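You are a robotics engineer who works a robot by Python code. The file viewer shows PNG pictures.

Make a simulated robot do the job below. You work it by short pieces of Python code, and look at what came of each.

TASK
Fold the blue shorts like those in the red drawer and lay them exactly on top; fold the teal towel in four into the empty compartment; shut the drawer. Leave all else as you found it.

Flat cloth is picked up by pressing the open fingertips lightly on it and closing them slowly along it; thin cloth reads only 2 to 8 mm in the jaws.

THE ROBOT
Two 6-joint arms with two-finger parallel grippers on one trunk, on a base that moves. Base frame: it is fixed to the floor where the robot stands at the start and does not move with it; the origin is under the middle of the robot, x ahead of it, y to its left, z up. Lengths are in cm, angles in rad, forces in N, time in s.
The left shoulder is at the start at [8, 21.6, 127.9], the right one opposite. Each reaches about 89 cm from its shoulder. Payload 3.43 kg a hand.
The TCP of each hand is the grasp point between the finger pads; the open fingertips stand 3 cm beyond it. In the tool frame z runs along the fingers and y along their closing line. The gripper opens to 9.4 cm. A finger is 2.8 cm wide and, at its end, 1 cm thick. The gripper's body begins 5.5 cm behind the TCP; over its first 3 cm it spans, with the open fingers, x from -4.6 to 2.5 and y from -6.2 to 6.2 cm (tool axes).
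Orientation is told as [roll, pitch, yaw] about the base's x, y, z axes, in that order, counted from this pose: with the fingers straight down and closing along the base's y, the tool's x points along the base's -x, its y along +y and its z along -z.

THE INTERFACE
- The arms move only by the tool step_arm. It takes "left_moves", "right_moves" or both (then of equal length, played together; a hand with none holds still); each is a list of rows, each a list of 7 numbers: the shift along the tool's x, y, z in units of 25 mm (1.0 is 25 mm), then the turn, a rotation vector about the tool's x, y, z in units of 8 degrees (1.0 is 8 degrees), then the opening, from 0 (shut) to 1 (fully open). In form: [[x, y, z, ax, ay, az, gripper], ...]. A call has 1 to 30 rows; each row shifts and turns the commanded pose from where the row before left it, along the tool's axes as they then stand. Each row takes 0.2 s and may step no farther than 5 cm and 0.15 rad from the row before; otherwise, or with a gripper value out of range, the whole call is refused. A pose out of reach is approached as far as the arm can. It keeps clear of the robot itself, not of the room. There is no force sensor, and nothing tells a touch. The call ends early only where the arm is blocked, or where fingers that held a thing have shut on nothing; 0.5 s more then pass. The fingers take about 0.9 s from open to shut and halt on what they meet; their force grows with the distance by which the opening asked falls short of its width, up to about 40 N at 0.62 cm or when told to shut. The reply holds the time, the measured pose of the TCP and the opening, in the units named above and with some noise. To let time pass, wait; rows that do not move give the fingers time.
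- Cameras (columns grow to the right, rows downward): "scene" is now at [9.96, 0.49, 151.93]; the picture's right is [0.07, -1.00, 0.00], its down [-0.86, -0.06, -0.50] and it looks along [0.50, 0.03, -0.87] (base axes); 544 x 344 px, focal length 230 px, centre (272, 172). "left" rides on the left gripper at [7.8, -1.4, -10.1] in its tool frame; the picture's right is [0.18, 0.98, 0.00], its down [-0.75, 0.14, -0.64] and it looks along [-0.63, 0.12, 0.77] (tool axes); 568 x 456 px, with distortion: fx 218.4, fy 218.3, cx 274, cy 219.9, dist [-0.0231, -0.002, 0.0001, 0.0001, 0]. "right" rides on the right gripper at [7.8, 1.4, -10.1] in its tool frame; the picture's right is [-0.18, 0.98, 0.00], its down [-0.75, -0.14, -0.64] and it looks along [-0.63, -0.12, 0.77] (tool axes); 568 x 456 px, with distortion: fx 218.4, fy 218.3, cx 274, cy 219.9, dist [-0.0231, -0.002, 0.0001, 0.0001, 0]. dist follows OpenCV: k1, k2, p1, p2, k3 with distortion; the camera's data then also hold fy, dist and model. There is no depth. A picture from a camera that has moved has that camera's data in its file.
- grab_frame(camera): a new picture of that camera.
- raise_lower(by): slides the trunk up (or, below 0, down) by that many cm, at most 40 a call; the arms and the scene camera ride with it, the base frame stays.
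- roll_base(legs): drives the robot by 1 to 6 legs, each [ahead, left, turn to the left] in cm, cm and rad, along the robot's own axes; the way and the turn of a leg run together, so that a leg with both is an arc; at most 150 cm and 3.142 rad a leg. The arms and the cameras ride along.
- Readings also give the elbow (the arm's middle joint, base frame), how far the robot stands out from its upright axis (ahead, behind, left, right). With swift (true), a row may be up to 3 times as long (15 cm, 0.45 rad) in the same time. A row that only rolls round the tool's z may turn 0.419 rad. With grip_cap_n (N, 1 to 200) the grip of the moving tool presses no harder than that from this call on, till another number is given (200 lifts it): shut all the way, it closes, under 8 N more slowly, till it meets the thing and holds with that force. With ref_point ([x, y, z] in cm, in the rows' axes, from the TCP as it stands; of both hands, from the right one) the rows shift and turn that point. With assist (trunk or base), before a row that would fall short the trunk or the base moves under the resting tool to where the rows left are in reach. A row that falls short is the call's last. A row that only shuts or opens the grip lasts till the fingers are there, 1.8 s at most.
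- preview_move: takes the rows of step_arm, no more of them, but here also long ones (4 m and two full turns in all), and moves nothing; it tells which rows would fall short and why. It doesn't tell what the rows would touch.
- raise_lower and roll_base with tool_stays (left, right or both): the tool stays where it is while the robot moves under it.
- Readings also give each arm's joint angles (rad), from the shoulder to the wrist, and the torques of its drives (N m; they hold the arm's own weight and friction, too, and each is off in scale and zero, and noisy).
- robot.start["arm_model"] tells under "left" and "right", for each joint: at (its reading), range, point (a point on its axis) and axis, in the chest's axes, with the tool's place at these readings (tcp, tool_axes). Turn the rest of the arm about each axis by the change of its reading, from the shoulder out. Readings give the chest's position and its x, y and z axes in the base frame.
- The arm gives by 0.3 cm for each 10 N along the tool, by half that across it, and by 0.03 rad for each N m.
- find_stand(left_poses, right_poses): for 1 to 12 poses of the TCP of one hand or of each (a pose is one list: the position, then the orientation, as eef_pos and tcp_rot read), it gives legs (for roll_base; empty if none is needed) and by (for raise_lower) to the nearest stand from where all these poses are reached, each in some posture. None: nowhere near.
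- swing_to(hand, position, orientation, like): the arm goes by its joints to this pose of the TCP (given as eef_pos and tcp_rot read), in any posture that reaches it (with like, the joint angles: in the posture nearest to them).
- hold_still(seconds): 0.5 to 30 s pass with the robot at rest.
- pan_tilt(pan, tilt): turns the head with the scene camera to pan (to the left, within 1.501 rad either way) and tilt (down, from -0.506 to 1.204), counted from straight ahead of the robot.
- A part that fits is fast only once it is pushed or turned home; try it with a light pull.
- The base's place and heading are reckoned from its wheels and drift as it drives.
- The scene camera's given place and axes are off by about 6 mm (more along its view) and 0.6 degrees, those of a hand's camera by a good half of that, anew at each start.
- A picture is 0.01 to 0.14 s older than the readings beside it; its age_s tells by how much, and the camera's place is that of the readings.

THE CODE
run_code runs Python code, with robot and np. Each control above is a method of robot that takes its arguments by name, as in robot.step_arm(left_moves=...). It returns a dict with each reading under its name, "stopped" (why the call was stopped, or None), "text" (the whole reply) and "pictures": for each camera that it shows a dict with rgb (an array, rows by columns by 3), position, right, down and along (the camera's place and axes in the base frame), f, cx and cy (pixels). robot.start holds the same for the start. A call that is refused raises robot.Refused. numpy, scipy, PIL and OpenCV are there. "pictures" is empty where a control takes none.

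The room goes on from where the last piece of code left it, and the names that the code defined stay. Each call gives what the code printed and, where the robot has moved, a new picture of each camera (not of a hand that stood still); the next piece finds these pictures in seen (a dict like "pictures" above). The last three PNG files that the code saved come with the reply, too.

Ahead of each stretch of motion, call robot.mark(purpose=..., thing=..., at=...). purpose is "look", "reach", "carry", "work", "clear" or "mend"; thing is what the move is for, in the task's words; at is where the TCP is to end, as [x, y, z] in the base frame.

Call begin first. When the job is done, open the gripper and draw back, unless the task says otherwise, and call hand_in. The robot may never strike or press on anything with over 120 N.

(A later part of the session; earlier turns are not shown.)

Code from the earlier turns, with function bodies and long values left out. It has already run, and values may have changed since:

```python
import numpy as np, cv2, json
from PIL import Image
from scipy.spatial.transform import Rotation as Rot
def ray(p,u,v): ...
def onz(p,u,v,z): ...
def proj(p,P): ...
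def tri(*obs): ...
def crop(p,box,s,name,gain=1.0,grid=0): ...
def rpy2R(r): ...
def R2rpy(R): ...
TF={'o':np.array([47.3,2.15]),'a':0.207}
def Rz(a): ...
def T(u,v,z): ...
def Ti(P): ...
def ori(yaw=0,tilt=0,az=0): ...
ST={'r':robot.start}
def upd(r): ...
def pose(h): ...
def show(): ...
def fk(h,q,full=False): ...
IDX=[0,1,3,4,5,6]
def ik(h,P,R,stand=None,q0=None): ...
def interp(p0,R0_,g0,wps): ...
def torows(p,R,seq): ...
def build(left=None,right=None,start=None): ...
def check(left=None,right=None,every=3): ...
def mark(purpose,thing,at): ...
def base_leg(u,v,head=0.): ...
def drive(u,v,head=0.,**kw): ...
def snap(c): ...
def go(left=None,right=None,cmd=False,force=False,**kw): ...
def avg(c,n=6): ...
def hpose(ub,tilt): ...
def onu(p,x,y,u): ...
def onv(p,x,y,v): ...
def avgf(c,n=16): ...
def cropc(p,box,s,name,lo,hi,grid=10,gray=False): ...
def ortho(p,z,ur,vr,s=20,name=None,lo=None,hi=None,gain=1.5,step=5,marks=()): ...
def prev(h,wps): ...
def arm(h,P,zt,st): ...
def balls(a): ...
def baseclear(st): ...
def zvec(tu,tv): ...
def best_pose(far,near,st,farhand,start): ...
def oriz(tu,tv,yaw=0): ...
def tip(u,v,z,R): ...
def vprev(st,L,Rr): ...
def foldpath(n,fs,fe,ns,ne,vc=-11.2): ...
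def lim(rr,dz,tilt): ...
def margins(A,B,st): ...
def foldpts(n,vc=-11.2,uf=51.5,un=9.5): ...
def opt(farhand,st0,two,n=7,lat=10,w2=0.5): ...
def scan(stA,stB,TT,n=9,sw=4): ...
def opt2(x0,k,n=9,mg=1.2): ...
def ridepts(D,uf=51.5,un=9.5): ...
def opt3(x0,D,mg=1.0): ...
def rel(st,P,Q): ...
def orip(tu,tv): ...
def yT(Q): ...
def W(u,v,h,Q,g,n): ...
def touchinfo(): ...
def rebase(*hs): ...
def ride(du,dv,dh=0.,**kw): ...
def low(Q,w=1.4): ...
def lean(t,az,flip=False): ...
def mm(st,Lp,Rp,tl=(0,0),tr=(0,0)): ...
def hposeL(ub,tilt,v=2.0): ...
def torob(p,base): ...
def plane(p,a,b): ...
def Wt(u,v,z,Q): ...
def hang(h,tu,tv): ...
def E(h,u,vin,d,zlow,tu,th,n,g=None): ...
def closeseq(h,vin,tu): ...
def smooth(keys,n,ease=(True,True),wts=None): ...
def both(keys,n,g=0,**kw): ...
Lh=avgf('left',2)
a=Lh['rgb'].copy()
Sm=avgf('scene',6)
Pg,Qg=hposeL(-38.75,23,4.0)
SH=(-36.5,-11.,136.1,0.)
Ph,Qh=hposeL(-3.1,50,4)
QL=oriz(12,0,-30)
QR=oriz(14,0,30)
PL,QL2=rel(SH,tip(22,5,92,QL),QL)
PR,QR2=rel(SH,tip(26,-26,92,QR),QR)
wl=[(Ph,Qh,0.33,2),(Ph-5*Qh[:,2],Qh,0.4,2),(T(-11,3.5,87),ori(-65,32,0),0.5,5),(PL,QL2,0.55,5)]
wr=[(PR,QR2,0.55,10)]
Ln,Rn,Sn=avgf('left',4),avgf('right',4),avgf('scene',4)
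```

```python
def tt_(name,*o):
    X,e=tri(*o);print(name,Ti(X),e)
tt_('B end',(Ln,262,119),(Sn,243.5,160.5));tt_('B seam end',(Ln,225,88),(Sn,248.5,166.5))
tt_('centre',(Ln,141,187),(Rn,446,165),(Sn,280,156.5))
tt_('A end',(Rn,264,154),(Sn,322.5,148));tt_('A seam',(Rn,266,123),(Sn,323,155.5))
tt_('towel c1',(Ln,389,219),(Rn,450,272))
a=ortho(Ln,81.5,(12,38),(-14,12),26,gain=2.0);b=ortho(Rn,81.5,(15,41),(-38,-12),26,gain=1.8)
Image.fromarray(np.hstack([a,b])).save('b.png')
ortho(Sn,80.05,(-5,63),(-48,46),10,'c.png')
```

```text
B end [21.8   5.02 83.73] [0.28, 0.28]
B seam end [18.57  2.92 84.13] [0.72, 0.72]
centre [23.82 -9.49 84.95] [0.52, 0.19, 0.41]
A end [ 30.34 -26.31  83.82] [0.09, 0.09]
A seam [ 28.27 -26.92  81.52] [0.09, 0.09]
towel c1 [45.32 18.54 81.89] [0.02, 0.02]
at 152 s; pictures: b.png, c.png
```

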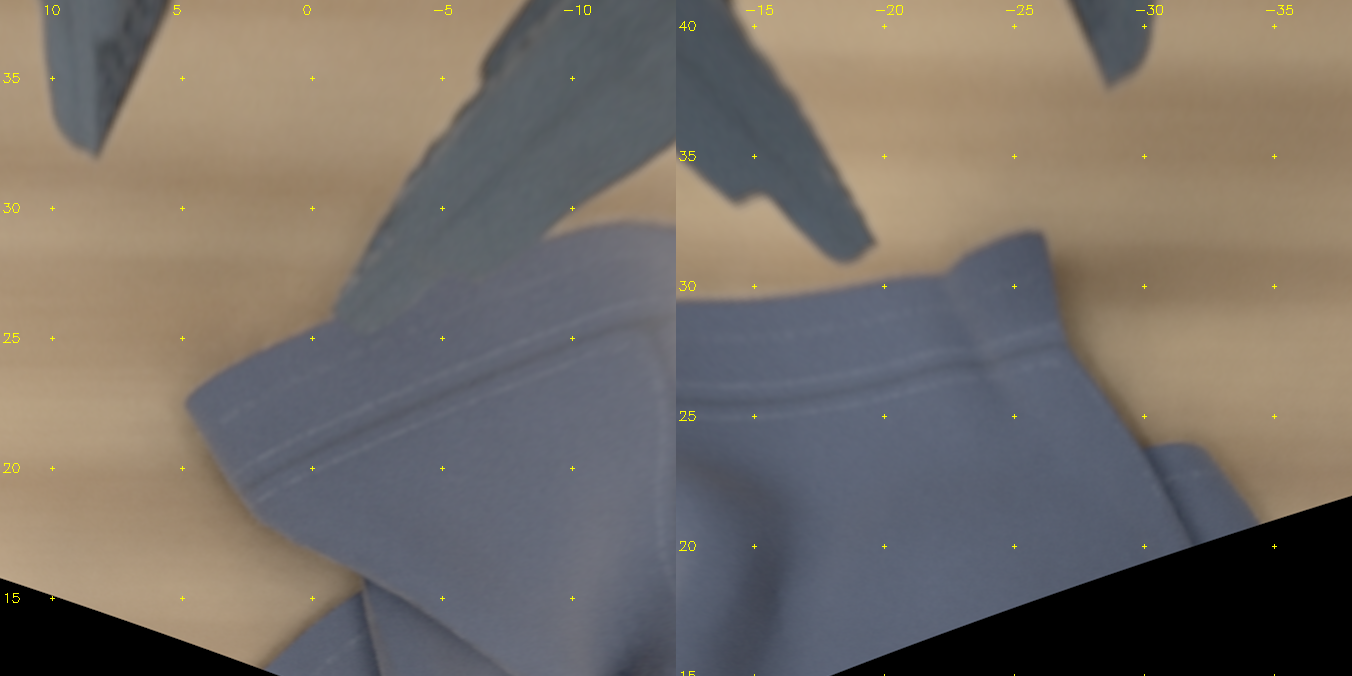

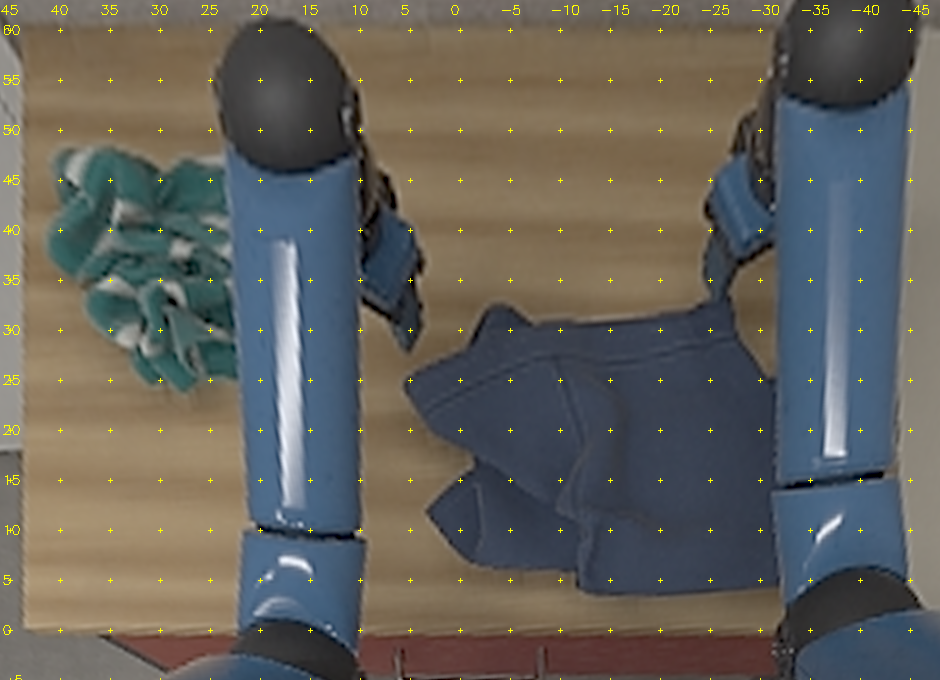

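```python
def EP(pin,az,d,zlow,th,n,g=None,yawflip=False,t=0.):
    """edge pinch: inner pad at pin, outer finger toward azimuth az (deg), lean th inward, t = lean along the edge"""
    a=np.radians(az);e=np.array([np.cos(a),np.sin(a),0]);s=np.array([-e[1],e[0],0])
    z=-np.tan(np.radians(th))*e+np.tan(np.radians(t))*s+[0,0,-1];z/=np.linalg.norm(z)
    y=e-(e@z)*z;y/=np.linalg.norm(y)
    if yawflip:y=-y
    Q=Rz(TF['a'])@np.stack([np.cross(y,z),y,z],1)
    c=np.array(pin)+e[:2]*d/2
    return (tip(*c,zlow+low(Q)+(d/2+1)*abs(Q[2,1]),Q),Q,d/9.4 if g is None else g,n)
def pinchseq(pin,az,d,th,flip,t=0,z=79.72):
    return [EP(pin,az,d-0.2,z,th,1,(d-0.9)/9.4,flip,t),EP(pin,az,d*0.55,z,th,3,(d*0.55-0.7)/9.4,flip,t),EP(pin,az,0.6,z+0.08,th,4,0,flip,t),EP(pin,az,0.5,z+0.2,th,2,0,flip,t)]
pB=(20.2,1.8);pA=(28.3,-24.9)
wl=[EP(pB,30,4.8,85.5,-3,5),EP(pB,30,4.8,79.75,1,4)]
wr=[EP(pA,10,4.8,85.5,-3,5,yawflip=True),EP(pA,10,4.8,79.75,0,4,yawflip=True)]
check(left=wl,right=wr)
def HG(h,u,v,z,t,lean_=0,n=1,g=0):
    Q=ori(-90 if h=='left' else 90,t,0)
    Q=Rot.from_rotvec(Rz(TF['a'])@np.array([np.radians(lean_)*(-1 if h=='left' else 1),0,0])).as_matrix()@Q
    return (tip(u,v,z,Q),Q,g,n)
for k in[(25,95,25),(25,115,55),(35,130,70),(51,130,70),(48,124,65),(25,101,45),(10,88,40),(-3,82,40)]:
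    print(k,[ (ik(h,*HG(h,k[0],v,k[1],k[2])[:2])[0][IDX],round(ik(h,*HG(h,k[0],v,k[1],k[2])[:2])[1],2)) for h,v in(('left',5),('right',-28))])
```

```text
left rows 9 max step 1.47 max turn 0.112
   2 [21.99  3.95 91.12] err 0.00 q [-0.16  0.39  1.53 -0.02 -1.82 -0.69] elb [-10.97   8.52 104.03] wr [ 19.76   3.83 111.49]
   5 [22.19  2.95 87.21] err 0.00 q [-0.18  0.43  1.35 -0.02 -1.75 -0.88] elb [ -9.8    7.99 104.72] wr [ 21.57   2.59 107.69]
   8 [22.32  3.03 82.81] err 0.00 q [-0.16  0.46  1.17  0.01 -1.64 -0.89] elb [ -8.89   8.14 105.25] wr [ 22.63   3.2  103.3 ]
right rows 9 max step 1.59 max turn 0.249
   2 [ 28.58 -24.97  91.15] err 0.00 q [-0.11  0.56  1.25  0.02 -1.68 -1.13] elb [ -5.56 -29.38 107.4 ] wr [ 25.94 -25.69 111.47]
   5 [ 30.55 -24.5   87.19] err 0.00 q [-0.12  0.7   0.89  0.   -1.55 -1.62] elb [ -1.82 -28.66 110.81] wr [ 29.74 -24.64 107.67]
   8 [ 30.66 -24.48  82.75] err 0.00 q [-0.12  0.81  0.55  0.   -1.35 -1.62] elb [  0.69 -28.32 113.71] wr [ 30.65 -24.48 103.25]
every row is in reach
(25, 95, 25) [(array([-0.15,  0.31,  1.82, -0.06, -1.69, -1.45]), 0.0), (array([-0.09,  0.3 ,  1.83, -0.04, -1.7 , -1.49]), 0.0)]
(25, 115, 55) [(array([-0.19,  0.33,  2.29, -0.15, -1.66, -1.48]), 0.0), (array([-0.11,  0.32,  2.3 , -0.1 , -1.66, -1.51]), 0.0)]
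(35, 130, 70) [(array([-0.15,  0.68,  2.06, -0.14, -1.52, -1.51]), 0.0), (array([-0.09,  0.67,  2.08, -0.09, -1.53, -1.53]), 0.0)]
(51, 130, 70) [(array([-0.11,  0.97,  1.38, -0.11, -1.13, -1.49]), 0.0), (array([-0.07,  0.96,  1.4 , -0.07, -1.13, -1.52]), 0.0)]
(48, 124, 65) [(array([-0.12,  0.84,  1.49, -0.11, -1.2 , -1.48]), 0.0), (array([-0.07,  0.83,  1.51, -0.07, -1.21, -1.51]), 0.0)]
(25, 101, 45) [(array([-0.17,  0.17,  2.07, -0.12, -1.46, -1.44]), 0.0), (array([-0.1 ,  0.15,  2.09, -0.08, -1.46, -1.48]), 0.0)]
(10, 88, 40) [(array([-0.27, -0.32,  2.18, -0.18, -1.18, -1.3 ]), 0.0), (array([-0.17, -0.34,  2.19, -0.12, -1.16, -1.39]), 0.0)]
(-3, 82, 40) [(array([-0.56, -0.68,  2.19, -0.43, -0.94, -0.86]), 0.0), (array([-0.38, -0.71,  2.2 , -0.33, -0.86, -1.05]), 0.0)]
at 152 s; pictures: scene
```

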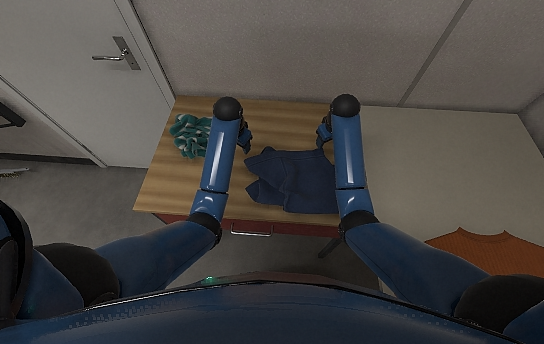

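```python
wl=[EP(pB,30,4.8,85.5,-3,9),EP(pB,30,4.8,79.75,1,5)]
wr=[EP(pA,10,4.8,85.5,-3,9,yawflip=True),EP(pA,10,4.8,79.75,0,5,yawflip=True)]
mark('mend','blue shorts',wl[-1][0])
go(left=wl,right=wr,cmd=True);touchinfo()
Ld,Rd=avgf('left',3),avgf('right',3)
crop(Ld,(120,40,440,280),4,'a.png',2.0,20);crop(Rd,(120,40,440,280),4,'b.png',1.7,20)
```

```text
off left [-0.14 -0.12  0.85]
  off right [-0.2  -0.13  0.55]
t 155.1 stopped None base [14.38, -16.43, 0.215] baseT [-36.46 -10.54 136.16] out [72.0, 36.0, 35.0, 36.0]
  left T [22.19  2.91 83.66] z [-0.01 -0.02 -1.  ] y [ 0.87  0.5  -0.02] w 4.82 elb [ -8.94   8.14 105.4 ] q [-0.155, 0.464, 0.0, 1.178, 0.023, -1.655, -0.895] tq [0.7, 8.47, -0.16, 2.73, -0.39, 0.04, 0.03]
  right T [ 30.47 -24.61  83.3 ] z [ 0.  0. -1.] y [-0.98 -0.18 -0.  ] w 4.87 elb [  0.55 -28.39 113.9 ] q [-0.12, 0.81, 0.0, 0.552, 0.002, -1.358, -1.623] tq [-0.54, 18.59, 0.11, 4.4, 0.06, -0.21, 0.02]
    left lag [-0.14 -0.12  0.85] tip z 80.64 tq 8.47 2.73 0.04
    right lag [-0.2  -0.13  0.55] tip z 80.30 tq 18.59 4.4 -0.21
at 155 s; pictures: scene, right, left, a.png, b.png
```

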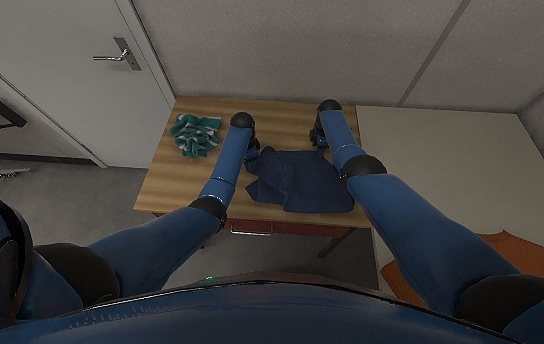

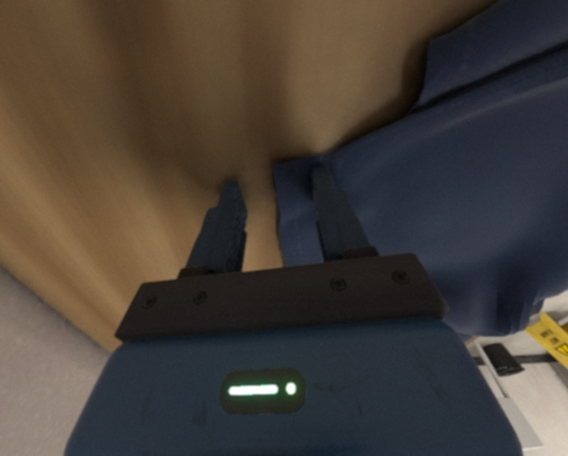

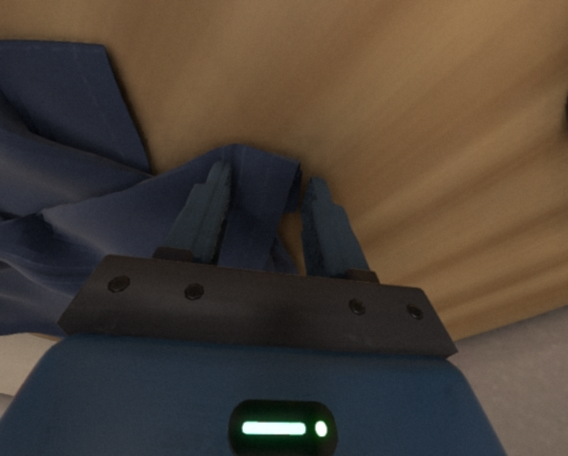

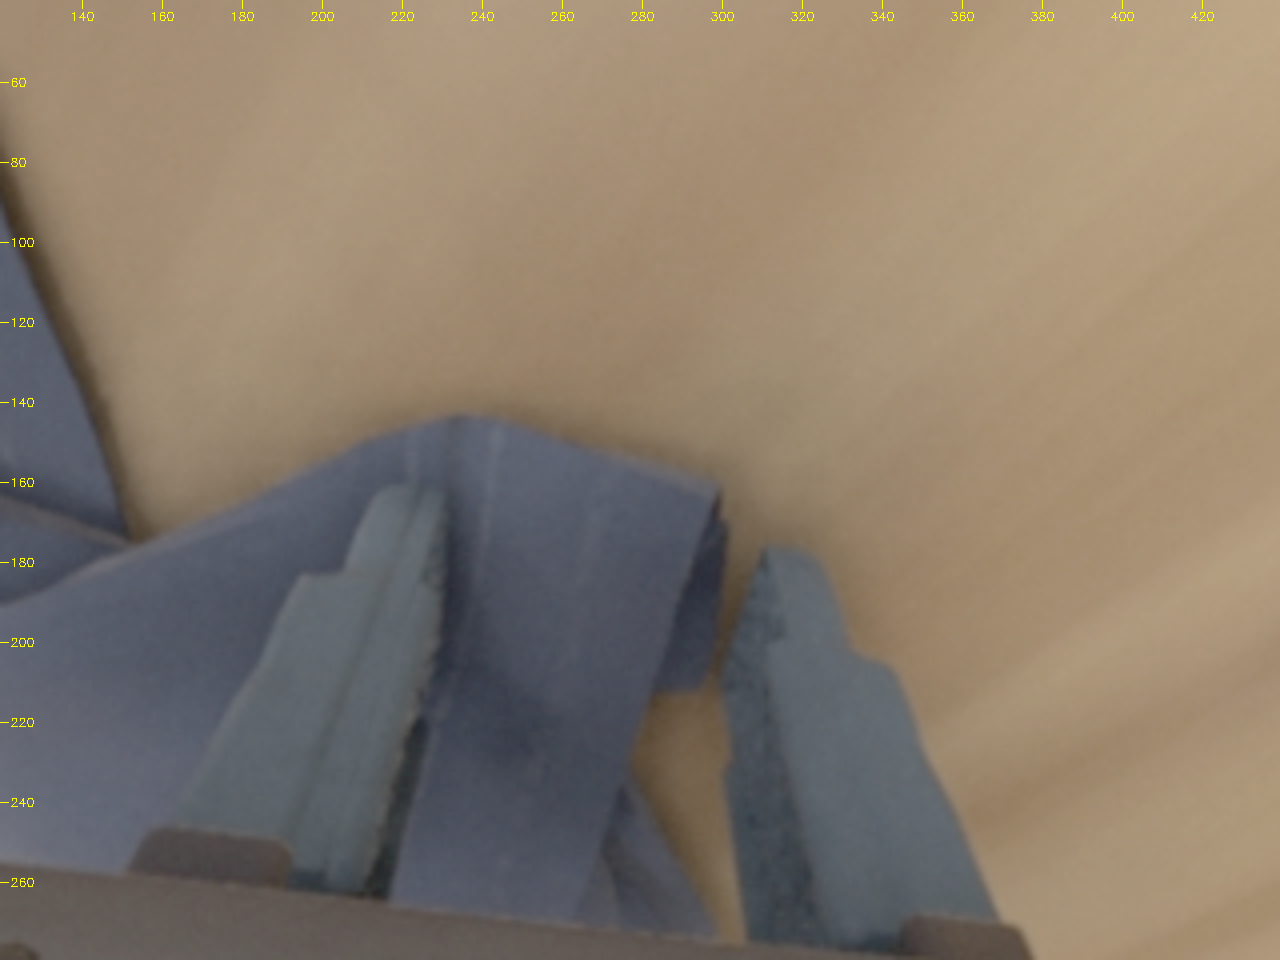

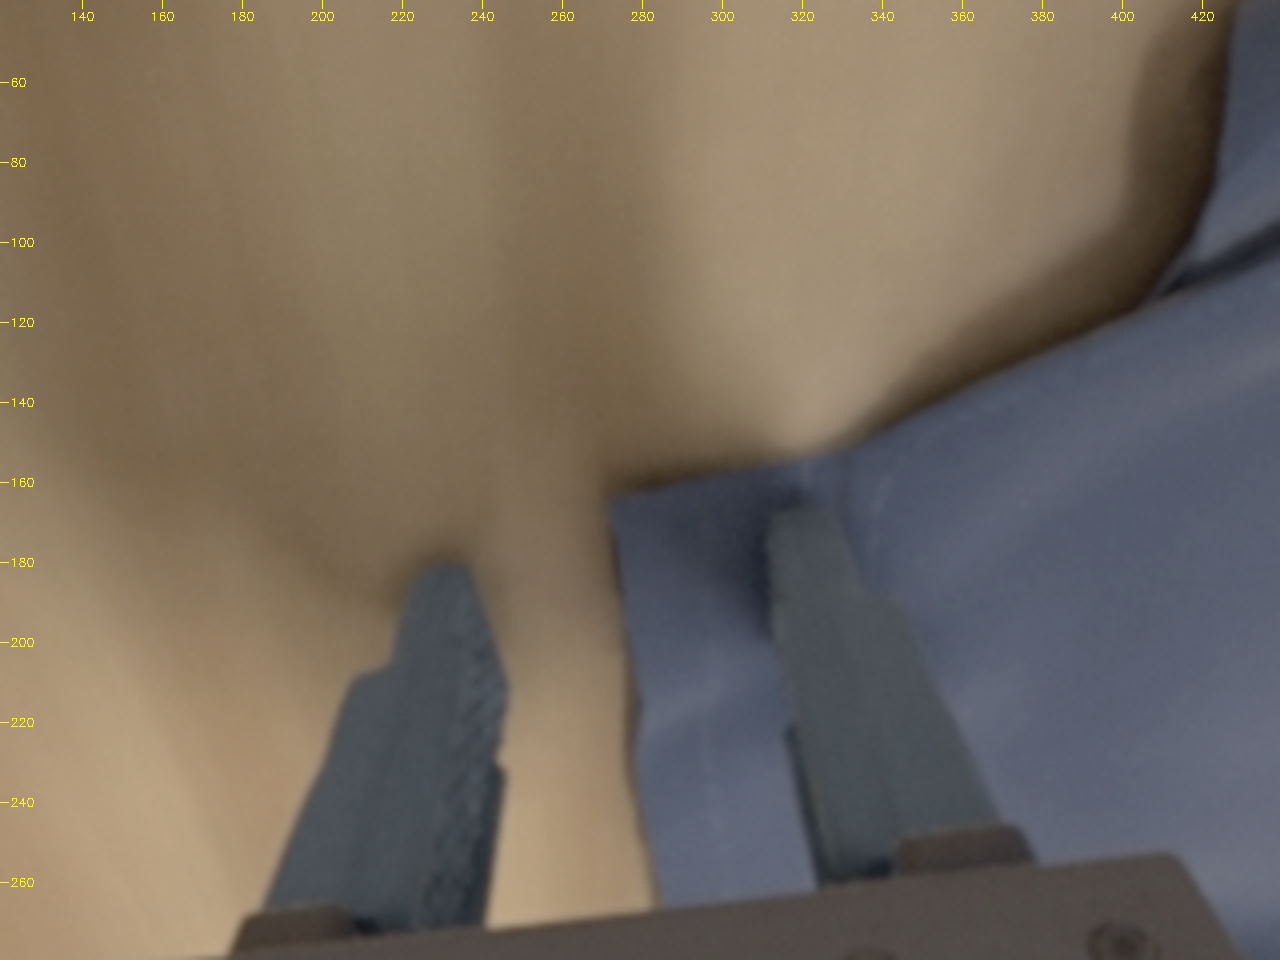

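```python
mark('mend','blue shorts',tip(40,5,130,ori(-90,70)))
go(left=pinchseq(pB,30,4.8,3,False,z=80.0),right=pinchseq(pA,10,4.8,1,True,z=79.85),cmd=True)
Ld,Rd=avgf('left',2),avgf('right',2)
crop(Ld,(170,90,390,260),4,'a.png',2.0,20);crop(Rd,(170,90,390,260),4,'b.png',1.7,20)
```

```text
off left [-0.   -0.02  0.57]
  off right [ 0.   -0.05  0.58]
t 157.7 stopped None base [14.39, -16.43, 0.215] baseT [-36.28 -10.5  136.12] out [70.0, 36.0, 35.0, 36.0]
  left T [20.55  1.99 83.83] z [-0.04 -0.03 -1.  ] y [ 0.86  0.5  -0.04] w 0.81 elb [-10.1    7.97 104.7 ] q [-0.176, 0.426, 0.0, 1.246, 0.031, -1.705, -0.869] tq [-1.21, 9.19, -0.28, 3.42, 0.3, -0.42, 0.05]
  right T [ 28.6  -24.89  83.65] z [-0.01 -0.   -1.  ] y [-0.98 -0.18  0.01] w 0.31 elb [ -2.18 -28.74 110.7 ] q [-0.122, 0.695, 0.0, 0.784, -0.002, -1.487, -1.623] tq [-0.48, 14.69, 0.14, 3.64, 0.12, -0.33, 0.0]
at 158 s; pictures: scene, right, left, a.png, b.png
```

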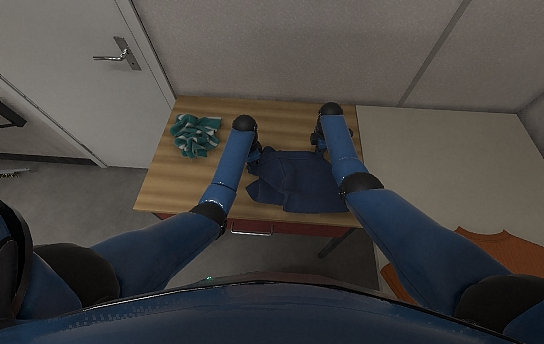

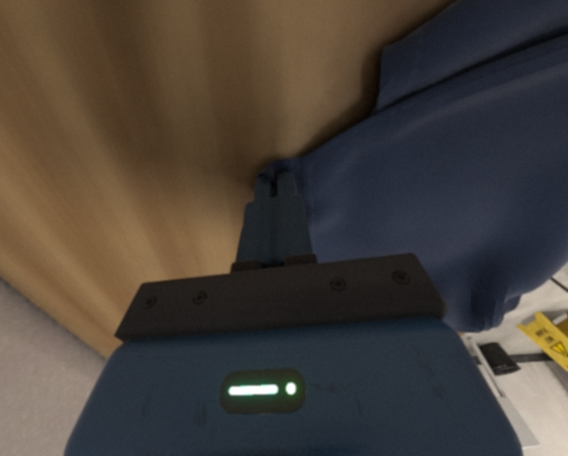

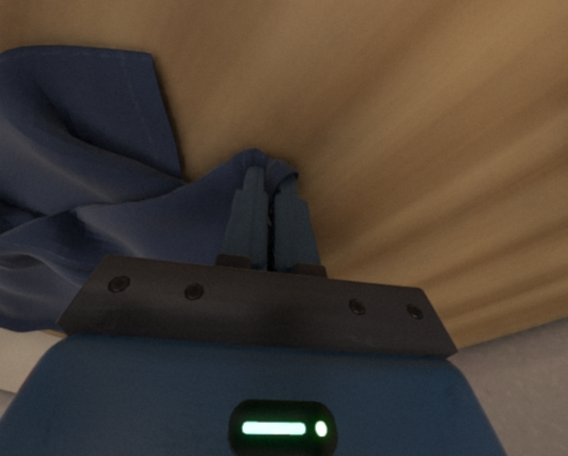

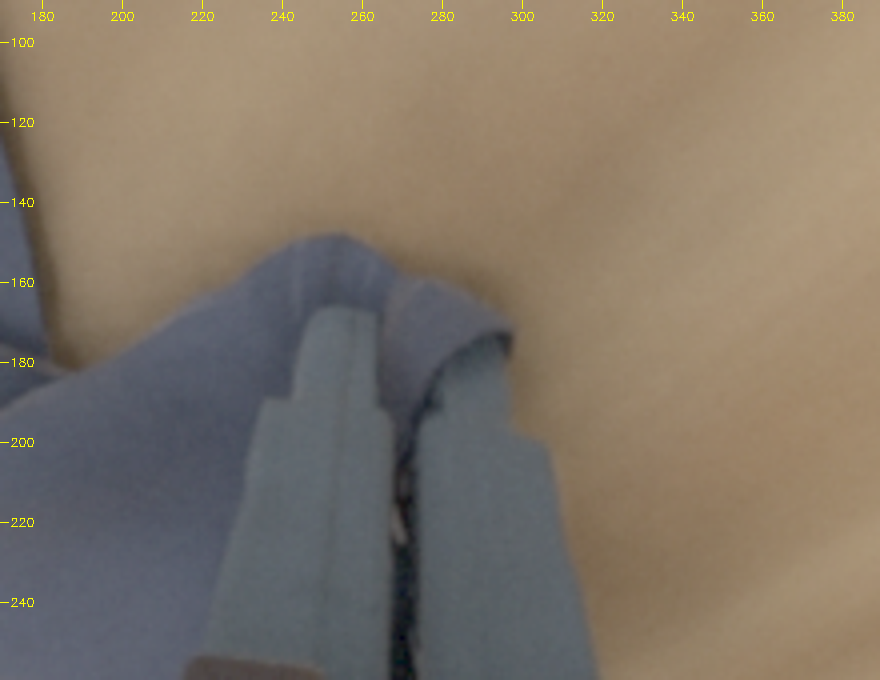

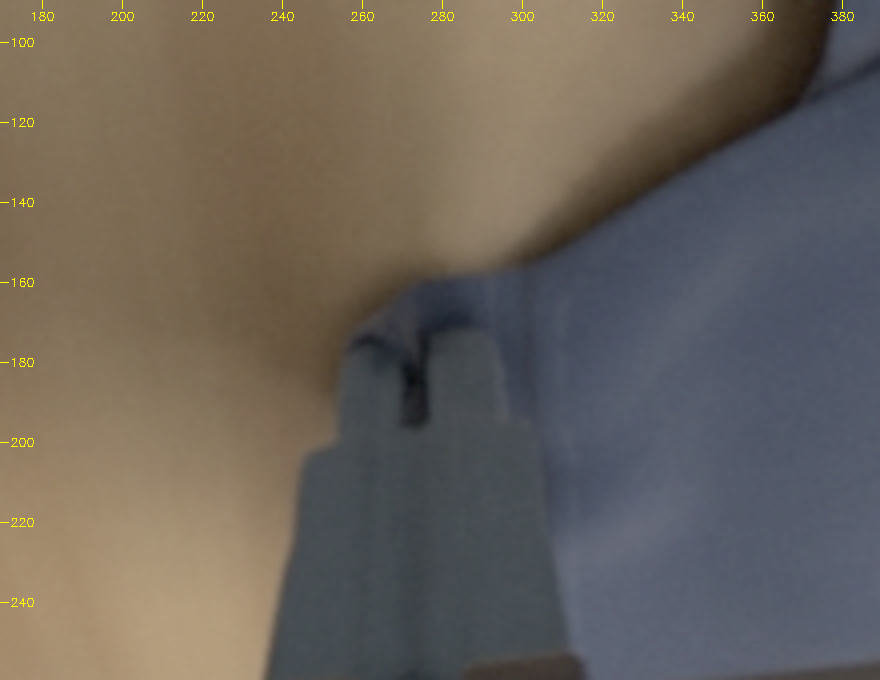

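```python
import inspect
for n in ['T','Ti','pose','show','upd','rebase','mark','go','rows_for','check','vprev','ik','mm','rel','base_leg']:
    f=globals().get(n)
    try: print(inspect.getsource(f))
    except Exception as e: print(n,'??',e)
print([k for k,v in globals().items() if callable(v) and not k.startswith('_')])
p=avg('scene');crop(p,(100,0,444,260),3,'a.png',1.4)
Image.fromarray(np.hstack([avg('left',3)['rgb'],avg('right',3)['rgb']])).save('b.png')
show()
```

```text
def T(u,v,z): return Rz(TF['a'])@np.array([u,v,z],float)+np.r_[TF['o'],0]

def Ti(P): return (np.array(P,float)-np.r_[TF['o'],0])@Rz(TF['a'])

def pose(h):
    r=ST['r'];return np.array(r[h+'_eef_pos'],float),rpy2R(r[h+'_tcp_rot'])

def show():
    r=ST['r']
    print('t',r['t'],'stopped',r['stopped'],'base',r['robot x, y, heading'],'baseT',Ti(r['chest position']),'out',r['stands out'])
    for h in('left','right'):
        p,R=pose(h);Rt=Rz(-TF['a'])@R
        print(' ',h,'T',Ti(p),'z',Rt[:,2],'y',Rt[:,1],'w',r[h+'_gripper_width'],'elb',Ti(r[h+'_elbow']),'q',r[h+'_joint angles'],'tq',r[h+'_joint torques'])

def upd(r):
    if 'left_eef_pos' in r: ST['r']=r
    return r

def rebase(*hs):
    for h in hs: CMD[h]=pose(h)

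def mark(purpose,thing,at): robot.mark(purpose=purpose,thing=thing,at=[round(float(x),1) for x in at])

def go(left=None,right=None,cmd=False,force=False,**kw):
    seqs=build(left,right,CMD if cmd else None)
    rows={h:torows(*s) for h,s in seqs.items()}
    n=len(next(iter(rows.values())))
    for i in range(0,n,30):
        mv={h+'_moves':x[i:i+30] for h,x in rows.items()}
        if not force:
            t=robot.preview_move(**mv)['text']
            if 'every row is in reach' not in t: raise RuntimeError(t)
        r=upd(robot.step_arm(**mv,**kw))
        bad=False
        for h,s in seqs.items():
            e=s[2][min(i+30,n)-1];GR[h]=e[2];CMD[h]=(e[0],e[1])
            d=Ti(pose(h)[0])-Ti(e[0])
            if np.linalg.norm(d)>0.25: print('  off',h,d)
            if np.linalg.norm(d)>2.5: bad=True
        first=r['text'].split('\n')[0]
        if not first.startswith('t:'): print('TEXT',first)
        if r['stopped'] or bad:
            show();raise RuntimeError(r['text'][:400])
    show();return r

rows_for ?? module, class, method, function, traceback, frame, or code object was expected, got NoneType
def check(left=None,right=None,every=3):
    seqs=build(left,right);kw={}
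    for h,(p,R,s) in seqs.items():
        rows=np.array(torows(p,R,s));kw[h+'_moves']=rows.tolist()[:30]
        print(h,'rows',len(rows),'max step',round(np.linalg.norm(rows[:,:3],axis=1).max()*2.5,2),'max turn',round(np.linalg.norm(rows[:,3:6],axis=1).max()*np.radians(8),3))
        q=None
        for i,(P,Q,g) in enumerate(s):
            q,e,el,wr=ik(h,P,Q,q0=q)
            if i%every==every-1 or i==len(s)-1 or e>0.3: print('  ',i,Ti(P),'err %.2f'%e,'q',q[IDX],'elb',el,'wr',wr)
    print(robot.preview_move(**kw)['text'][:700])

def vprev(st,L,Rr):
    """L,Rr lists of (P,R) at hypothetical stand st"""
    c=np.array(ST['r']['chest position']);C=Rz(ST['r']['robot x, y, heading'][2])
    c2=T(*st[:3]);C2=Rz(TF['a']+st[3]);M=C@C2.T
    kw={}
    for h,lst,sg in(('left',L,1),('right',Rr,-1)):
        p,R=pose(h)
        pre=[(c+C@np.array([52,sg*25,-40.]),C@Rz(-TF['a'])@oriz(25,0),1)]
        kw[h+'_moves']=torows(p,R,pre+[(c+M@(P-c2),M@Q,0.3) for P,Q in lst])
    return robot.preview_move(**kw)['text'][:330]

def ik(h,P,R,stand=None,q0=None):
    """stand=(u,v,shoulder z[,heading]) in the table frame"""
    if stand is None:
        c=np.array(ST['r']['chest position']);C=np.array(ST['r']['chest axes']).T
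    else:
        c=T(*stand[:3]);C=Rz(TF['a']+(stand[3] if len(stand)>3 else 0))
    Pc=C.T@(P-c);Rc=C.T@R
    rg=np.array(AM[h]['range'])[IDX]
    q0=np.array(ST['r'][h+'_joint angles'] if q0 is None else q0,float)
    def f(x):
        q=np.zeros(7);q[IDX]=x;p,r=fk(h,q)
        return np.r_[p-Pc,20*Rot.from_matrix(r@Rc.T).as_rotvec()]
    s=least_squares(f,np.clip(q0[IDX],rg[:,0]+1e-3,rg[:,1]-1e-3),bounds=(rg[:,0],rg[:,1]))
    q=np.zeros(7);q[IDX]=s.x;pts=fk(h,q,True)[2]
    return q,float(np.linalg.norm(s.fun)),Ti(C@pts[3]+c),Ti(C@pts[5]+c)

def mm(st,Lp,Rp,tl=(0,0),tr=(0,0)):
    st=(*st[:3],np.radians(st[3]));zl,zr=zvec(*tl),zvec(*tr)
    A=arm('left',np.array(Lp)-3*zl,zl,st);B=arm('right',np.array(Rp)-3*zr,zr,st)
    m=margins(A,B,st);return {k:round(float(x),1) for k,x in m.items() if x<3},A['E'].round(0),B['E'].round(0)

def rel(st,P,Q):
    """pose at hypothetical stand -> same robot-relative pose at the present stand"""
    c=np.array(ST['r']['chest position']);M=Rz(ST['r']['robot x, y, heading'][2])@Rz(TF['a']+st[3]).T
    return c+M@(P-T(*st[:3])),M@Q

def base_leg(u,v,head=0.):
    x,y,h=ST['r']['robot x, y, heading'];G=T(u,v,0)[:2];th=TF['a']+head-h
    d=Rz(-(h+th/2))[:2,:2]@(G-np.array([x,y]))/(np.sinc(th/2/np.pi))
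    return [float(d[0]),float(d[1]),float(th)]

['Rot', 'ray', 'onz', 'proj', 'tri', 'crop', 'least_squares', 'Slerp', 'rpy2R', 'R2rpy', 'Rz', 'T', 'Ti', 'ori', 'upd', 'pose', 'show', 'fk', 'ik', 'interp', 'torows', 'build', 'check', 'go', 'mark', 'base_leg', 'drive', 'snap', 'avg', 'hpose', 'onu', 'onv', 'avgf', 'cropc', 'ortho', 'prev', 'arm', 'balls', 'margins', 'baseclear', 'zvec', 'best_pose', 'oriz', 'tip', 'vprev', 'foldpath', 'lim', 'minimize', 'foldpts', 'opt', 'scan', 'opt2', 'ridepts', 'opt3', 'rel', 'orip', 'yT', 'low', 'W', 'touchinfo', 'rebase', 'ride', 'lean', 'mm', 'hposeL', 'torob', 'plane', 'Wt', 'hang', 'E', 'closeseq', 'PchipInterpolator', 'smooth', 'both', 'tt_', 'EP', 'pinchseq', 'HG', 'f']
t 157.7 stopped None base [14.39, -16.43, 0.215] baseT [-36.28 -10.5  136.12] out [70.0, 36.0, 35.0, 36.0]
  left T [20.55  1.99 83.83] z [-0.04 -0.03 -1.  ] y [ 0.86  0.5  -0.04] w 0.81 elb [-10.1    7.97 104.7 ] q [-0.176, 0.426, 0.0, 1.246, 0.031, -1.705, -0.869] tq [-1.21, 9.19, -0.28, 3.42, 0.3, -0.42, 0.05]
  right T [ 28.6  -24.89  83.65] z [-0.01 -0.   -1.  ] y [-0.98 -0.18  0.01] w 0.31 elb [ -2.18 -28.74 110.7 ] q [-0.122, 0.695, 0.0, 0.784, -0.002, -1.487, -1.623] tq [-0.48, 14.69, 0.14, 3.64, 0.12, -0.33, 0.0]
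at 158 s; pictures: a.png, b.png
```

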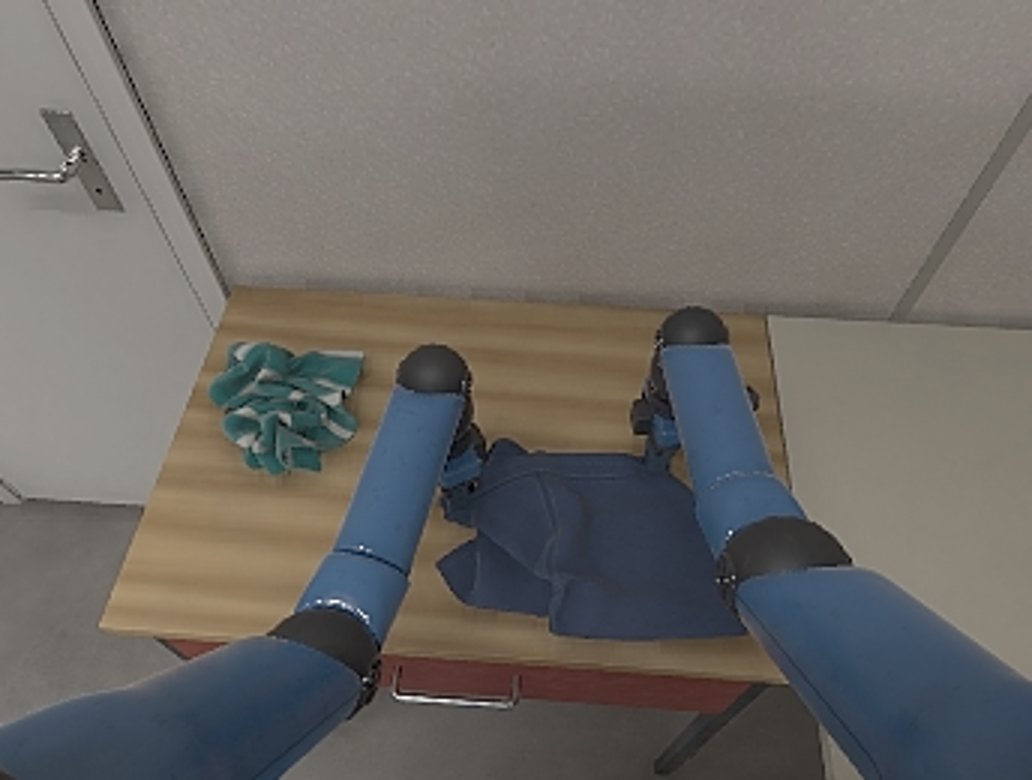

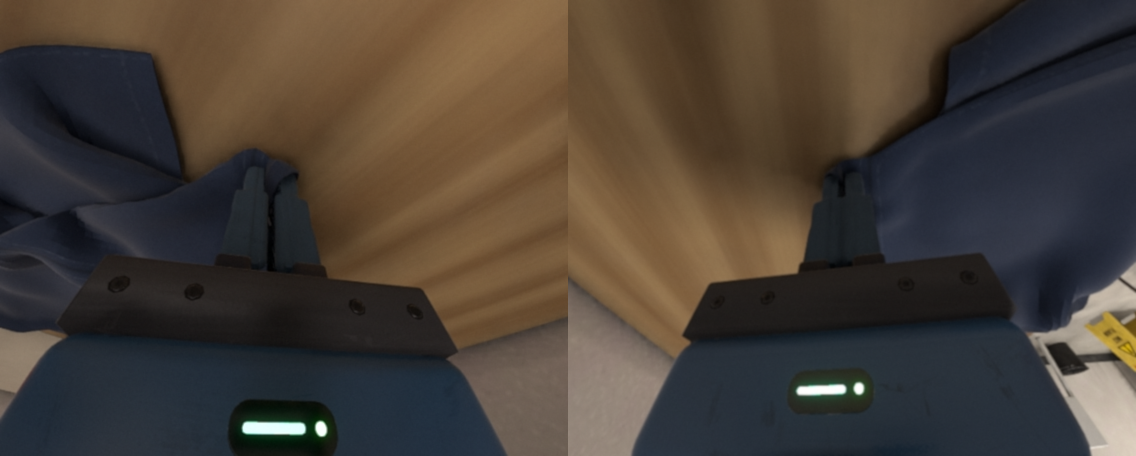

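```python
mark('carry','blue shorts',T(30,-11.5,112))
L=[HG('left',21,2.1,84,3,0,2),HG('left',23,2.4,92,18,0,4),HG('left',25.5,2.6,103,40,0,4),HG('left',27,2.7,110,50,0,3)]
R=[HG('right',28.4,-24.9,84,3,0,2),HG('right',27.5,-25.1,92,18,0,4),HG('right',26.5,-25.4,103,40,0,4),HG('right',27,-25.5,110,50,0,3)]
# keep the first part of the left hand's yaw gradual
L[0]=(L[0][0],Rz(np.radians(24))@L[0][1],0,2);L[1]=(L[1][0],Rz(np.radians(10))@L[1][1],0,4)
R[0]=(R[0][0],Rz(np.radians(8))@R[0][1],0,2);R[1]=(R[1][0],Rz(np.radians(3))@R[1][1],0,4)
check(L,R,4)
```

```text
left rows 13 max step 2.64 max turn 0.105
   3 [21.46  2.25 90.92] err 0.00 q [-0.21  0.36  1.57 -0.08 -1.76 -1.09] elb [-12.55   7.74 103.52] wr [ 17.84   1.31 111.08]
   7 [ 22.82   2.5  100.08] err 0.00 q [-0.23  0.3   1.89 -0.14 -1.7  -1.31] elb [-14.44   7.95 102.65] wr [ 12.91   1.78 118.01]
   11 [ 24.33   2.67 109.72] err 0.00 q [-0.22  0.31  2.09 -0.16 -1.6  -1.42] elb [-14.11   7.92 102.79] wr [  9.42   2.66 123.79]
   12 [ 24.7    2.7  111.93] err 0.00 q [-0.23  0.33  2.12 -0.17 -1.59 -1.43] elb [-13.57   7.77 103.04] wr [  9.     2.7  125.11]
right rows 13 max step 2.66 max turn 0.097
   3 [ 27.41 -25.    90.92] err 0.00 q [-0.12  0.5   1.34 -0.01 -1.66 -1.54] elb [ -7.65 -29.37 106.18] wr [ 23.68 -25.3  111.08]
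   7 [ 25.57 -25.25 100.08] err 0.00 q [-0.14  0.35  1.81 -0.06 -1.66 -1.47] elb [-12.48 -29.69 103.37] wr [ 15.63 -25.46 118.  ]
   11 [ 24.66 -25.47 109.72] err 0.00 q [-0.17  0.31  2.1  -0.12 -1.6  -1.46] elb [-13.95 -29.58 102.71] wr [  9.75 -25.47 123.78]
   12 [ 24.7  -25.5  111.93] err 0.00 q [-0.17  0.32  2.14 -0.13 -1.59 -1.46] elb [-13.62 -29.48 102.86] wr [  9.  -25.5 125.1]
every row is in reach
at 158 s; pictures: scene
```

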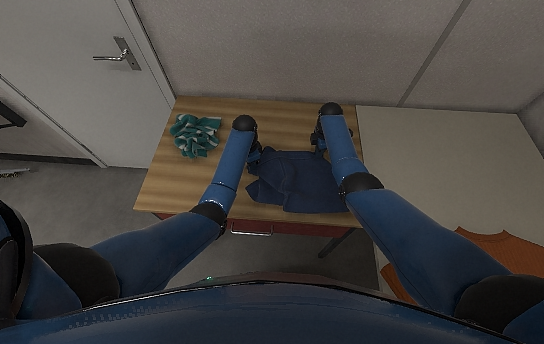

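```python
go(L,R,cmd=True)
p=avg('scene');crop(p,(130,20,420,260),3.5,'a.png',1.6)
```

```text
t 161.3 stopped None base [14.39, -16.42, 0.215] baseT [-36.06 -10.52 136.12] out [64.0, 36.0, 35.0, 36.0]
  left T [ 24.55   2.63 111.98] z [ 0.77  0.   -0.64] y [ 0.64 -0.    0.77] w 0.62 elb [-13.64   7.69 102.9 ] q [-0.23, 0.321, 0.0, 2.135, -0.175, -1.59, -1.431] tq [0.23, 12.79, -0.32, 6.3, -0.27, 1.34, 0.01]
  right T [ 24.47 -25.5  111.99] z [ 0.77 -0.   -0.64] y [-0.64 -0.   -0.77] w 0.2 elb [-13.78 -29.47 102.7 ] q [-0.173, 0.307, 0.0, 2.159, -0.136, -1.595, -1.464] tq [0.08, 14.22, 0.08, 5.95, -0.17, 1.08, -0.04]
at 162 s; pictures: scene, right, left, a.png
```

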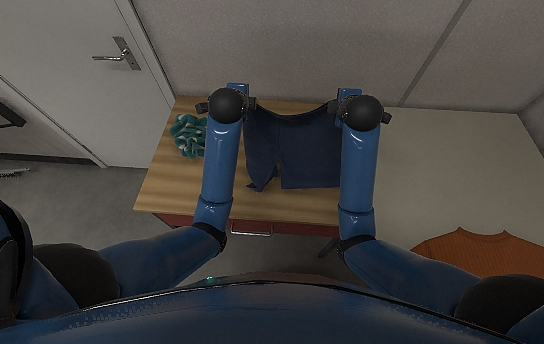

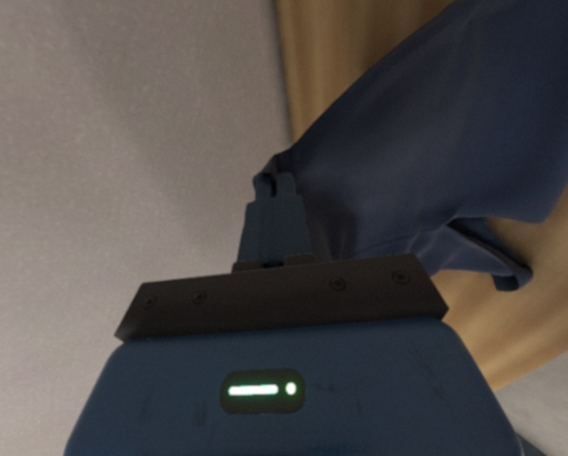

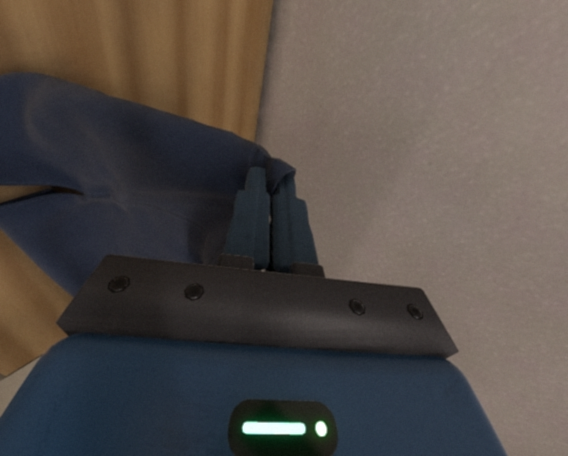

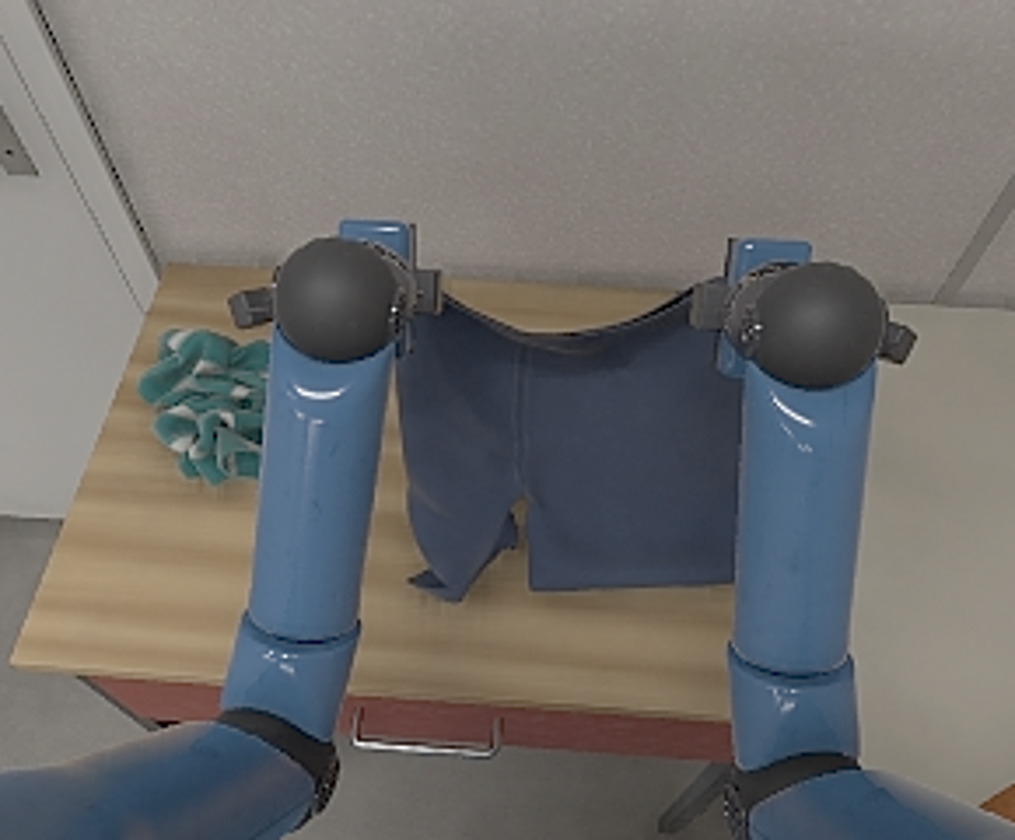

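```python
mark('carry','blue shorts',T(36,-11.5,133))
L=[HG('left',31,3.1,121,61,0,4),HG('left',36,3.4,132,70,0,5)]
R=[HG('right',31,-25.9,121,61,0,4),HG('right',36,-26.2,132,70,0,5)]
go(L,R,cmd=True)
p=avg('scene');crop(p,(150,0,440,240),3.5,'a.png',1.6)
```

```text
t 164.5 stopped None base [14.39, -16.43, 0.215] baseT [-36.04 -10.52 136.12] out [73.0, 36.0, 35.0, 36.0]
  left T [ 33.07   3.28 133.16] z [ 0.94 -0.   -0.35] y [ 0.35 -0.    0.94] w 0.62 elb [ -1.2   6.1 112.2] q [-0.188, 0.75, 0.0, 2.009, -0.171, -1.546, -1.506] tq [0.97, 18.57, -0.51, 5.02, -0.29, 1.56, -0.01]
  right T [ 32.97 -26.26 133.08] z [ 0.94  0.   -0.34] y [-0.34  0.   -0.94] w 0.2 elb [ -1.08 -28.36 111.8 ] q [-0.131, 0.738, 0.0, 2.035, -0.124, -1.555, -1.52] tq [0.14, 20.1, 0.19, 5.25, -0.22, 1.43, -0.04]
at 165 s; pictures: scene, right, left, a.png
```

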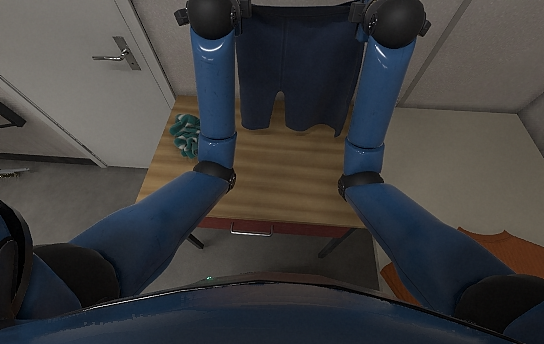

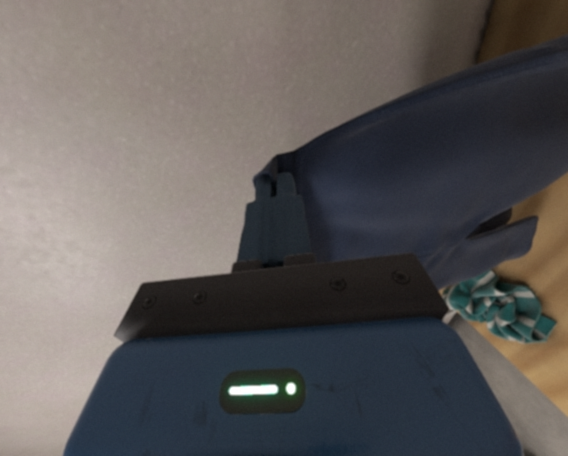

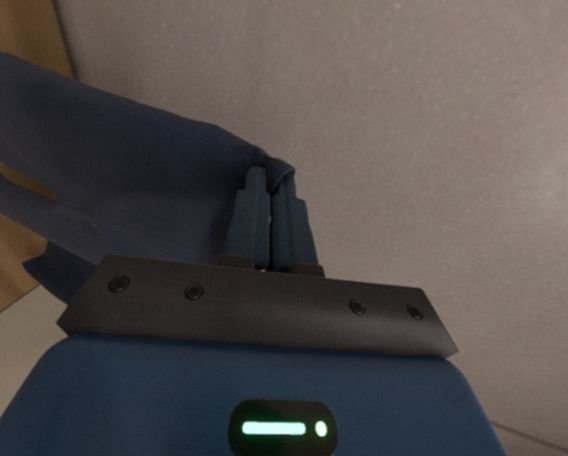

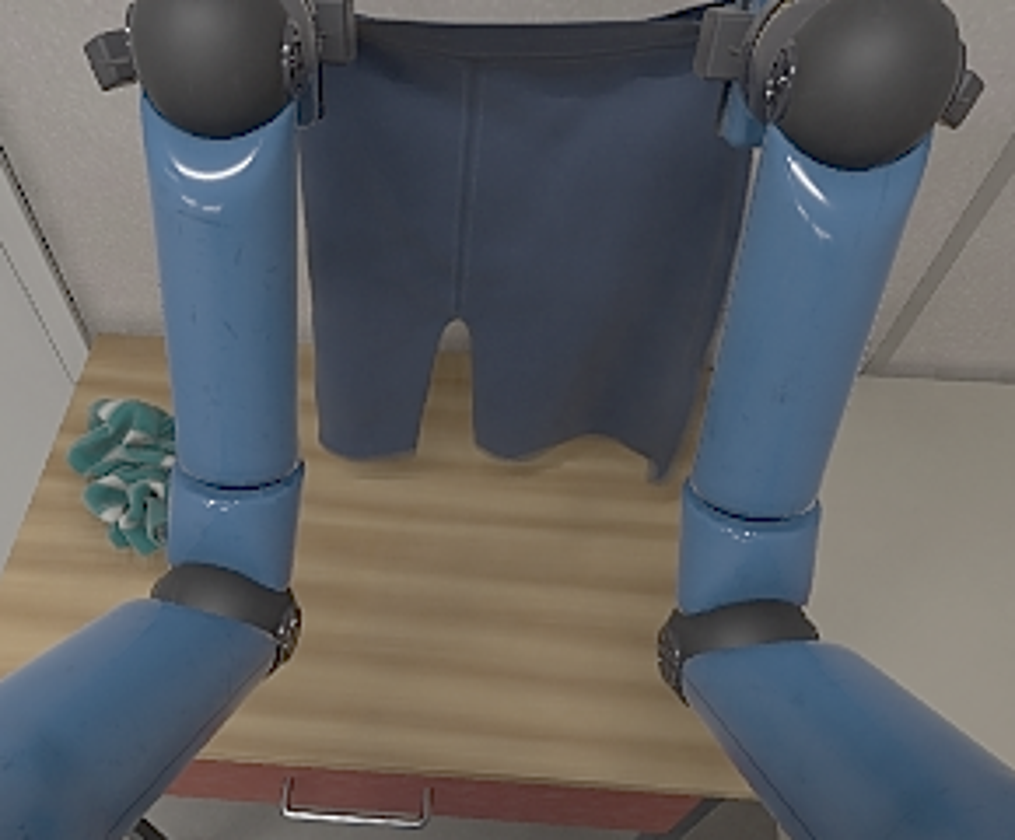

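```python
ps=avgf('scene',10);pl=avgf('left',8);pr=avgf('right',8)
cropc(ps,(225,60,375,150),7,'a.png',20,130)
cropc(pr,(360,0,568,340),3,'b.png',10,130,20)
cropc(pl,(0,20,260,330),3,'c.png',10,130,20)
```

```text
at 168 s; pictures: a.png, b.png, c.png
```

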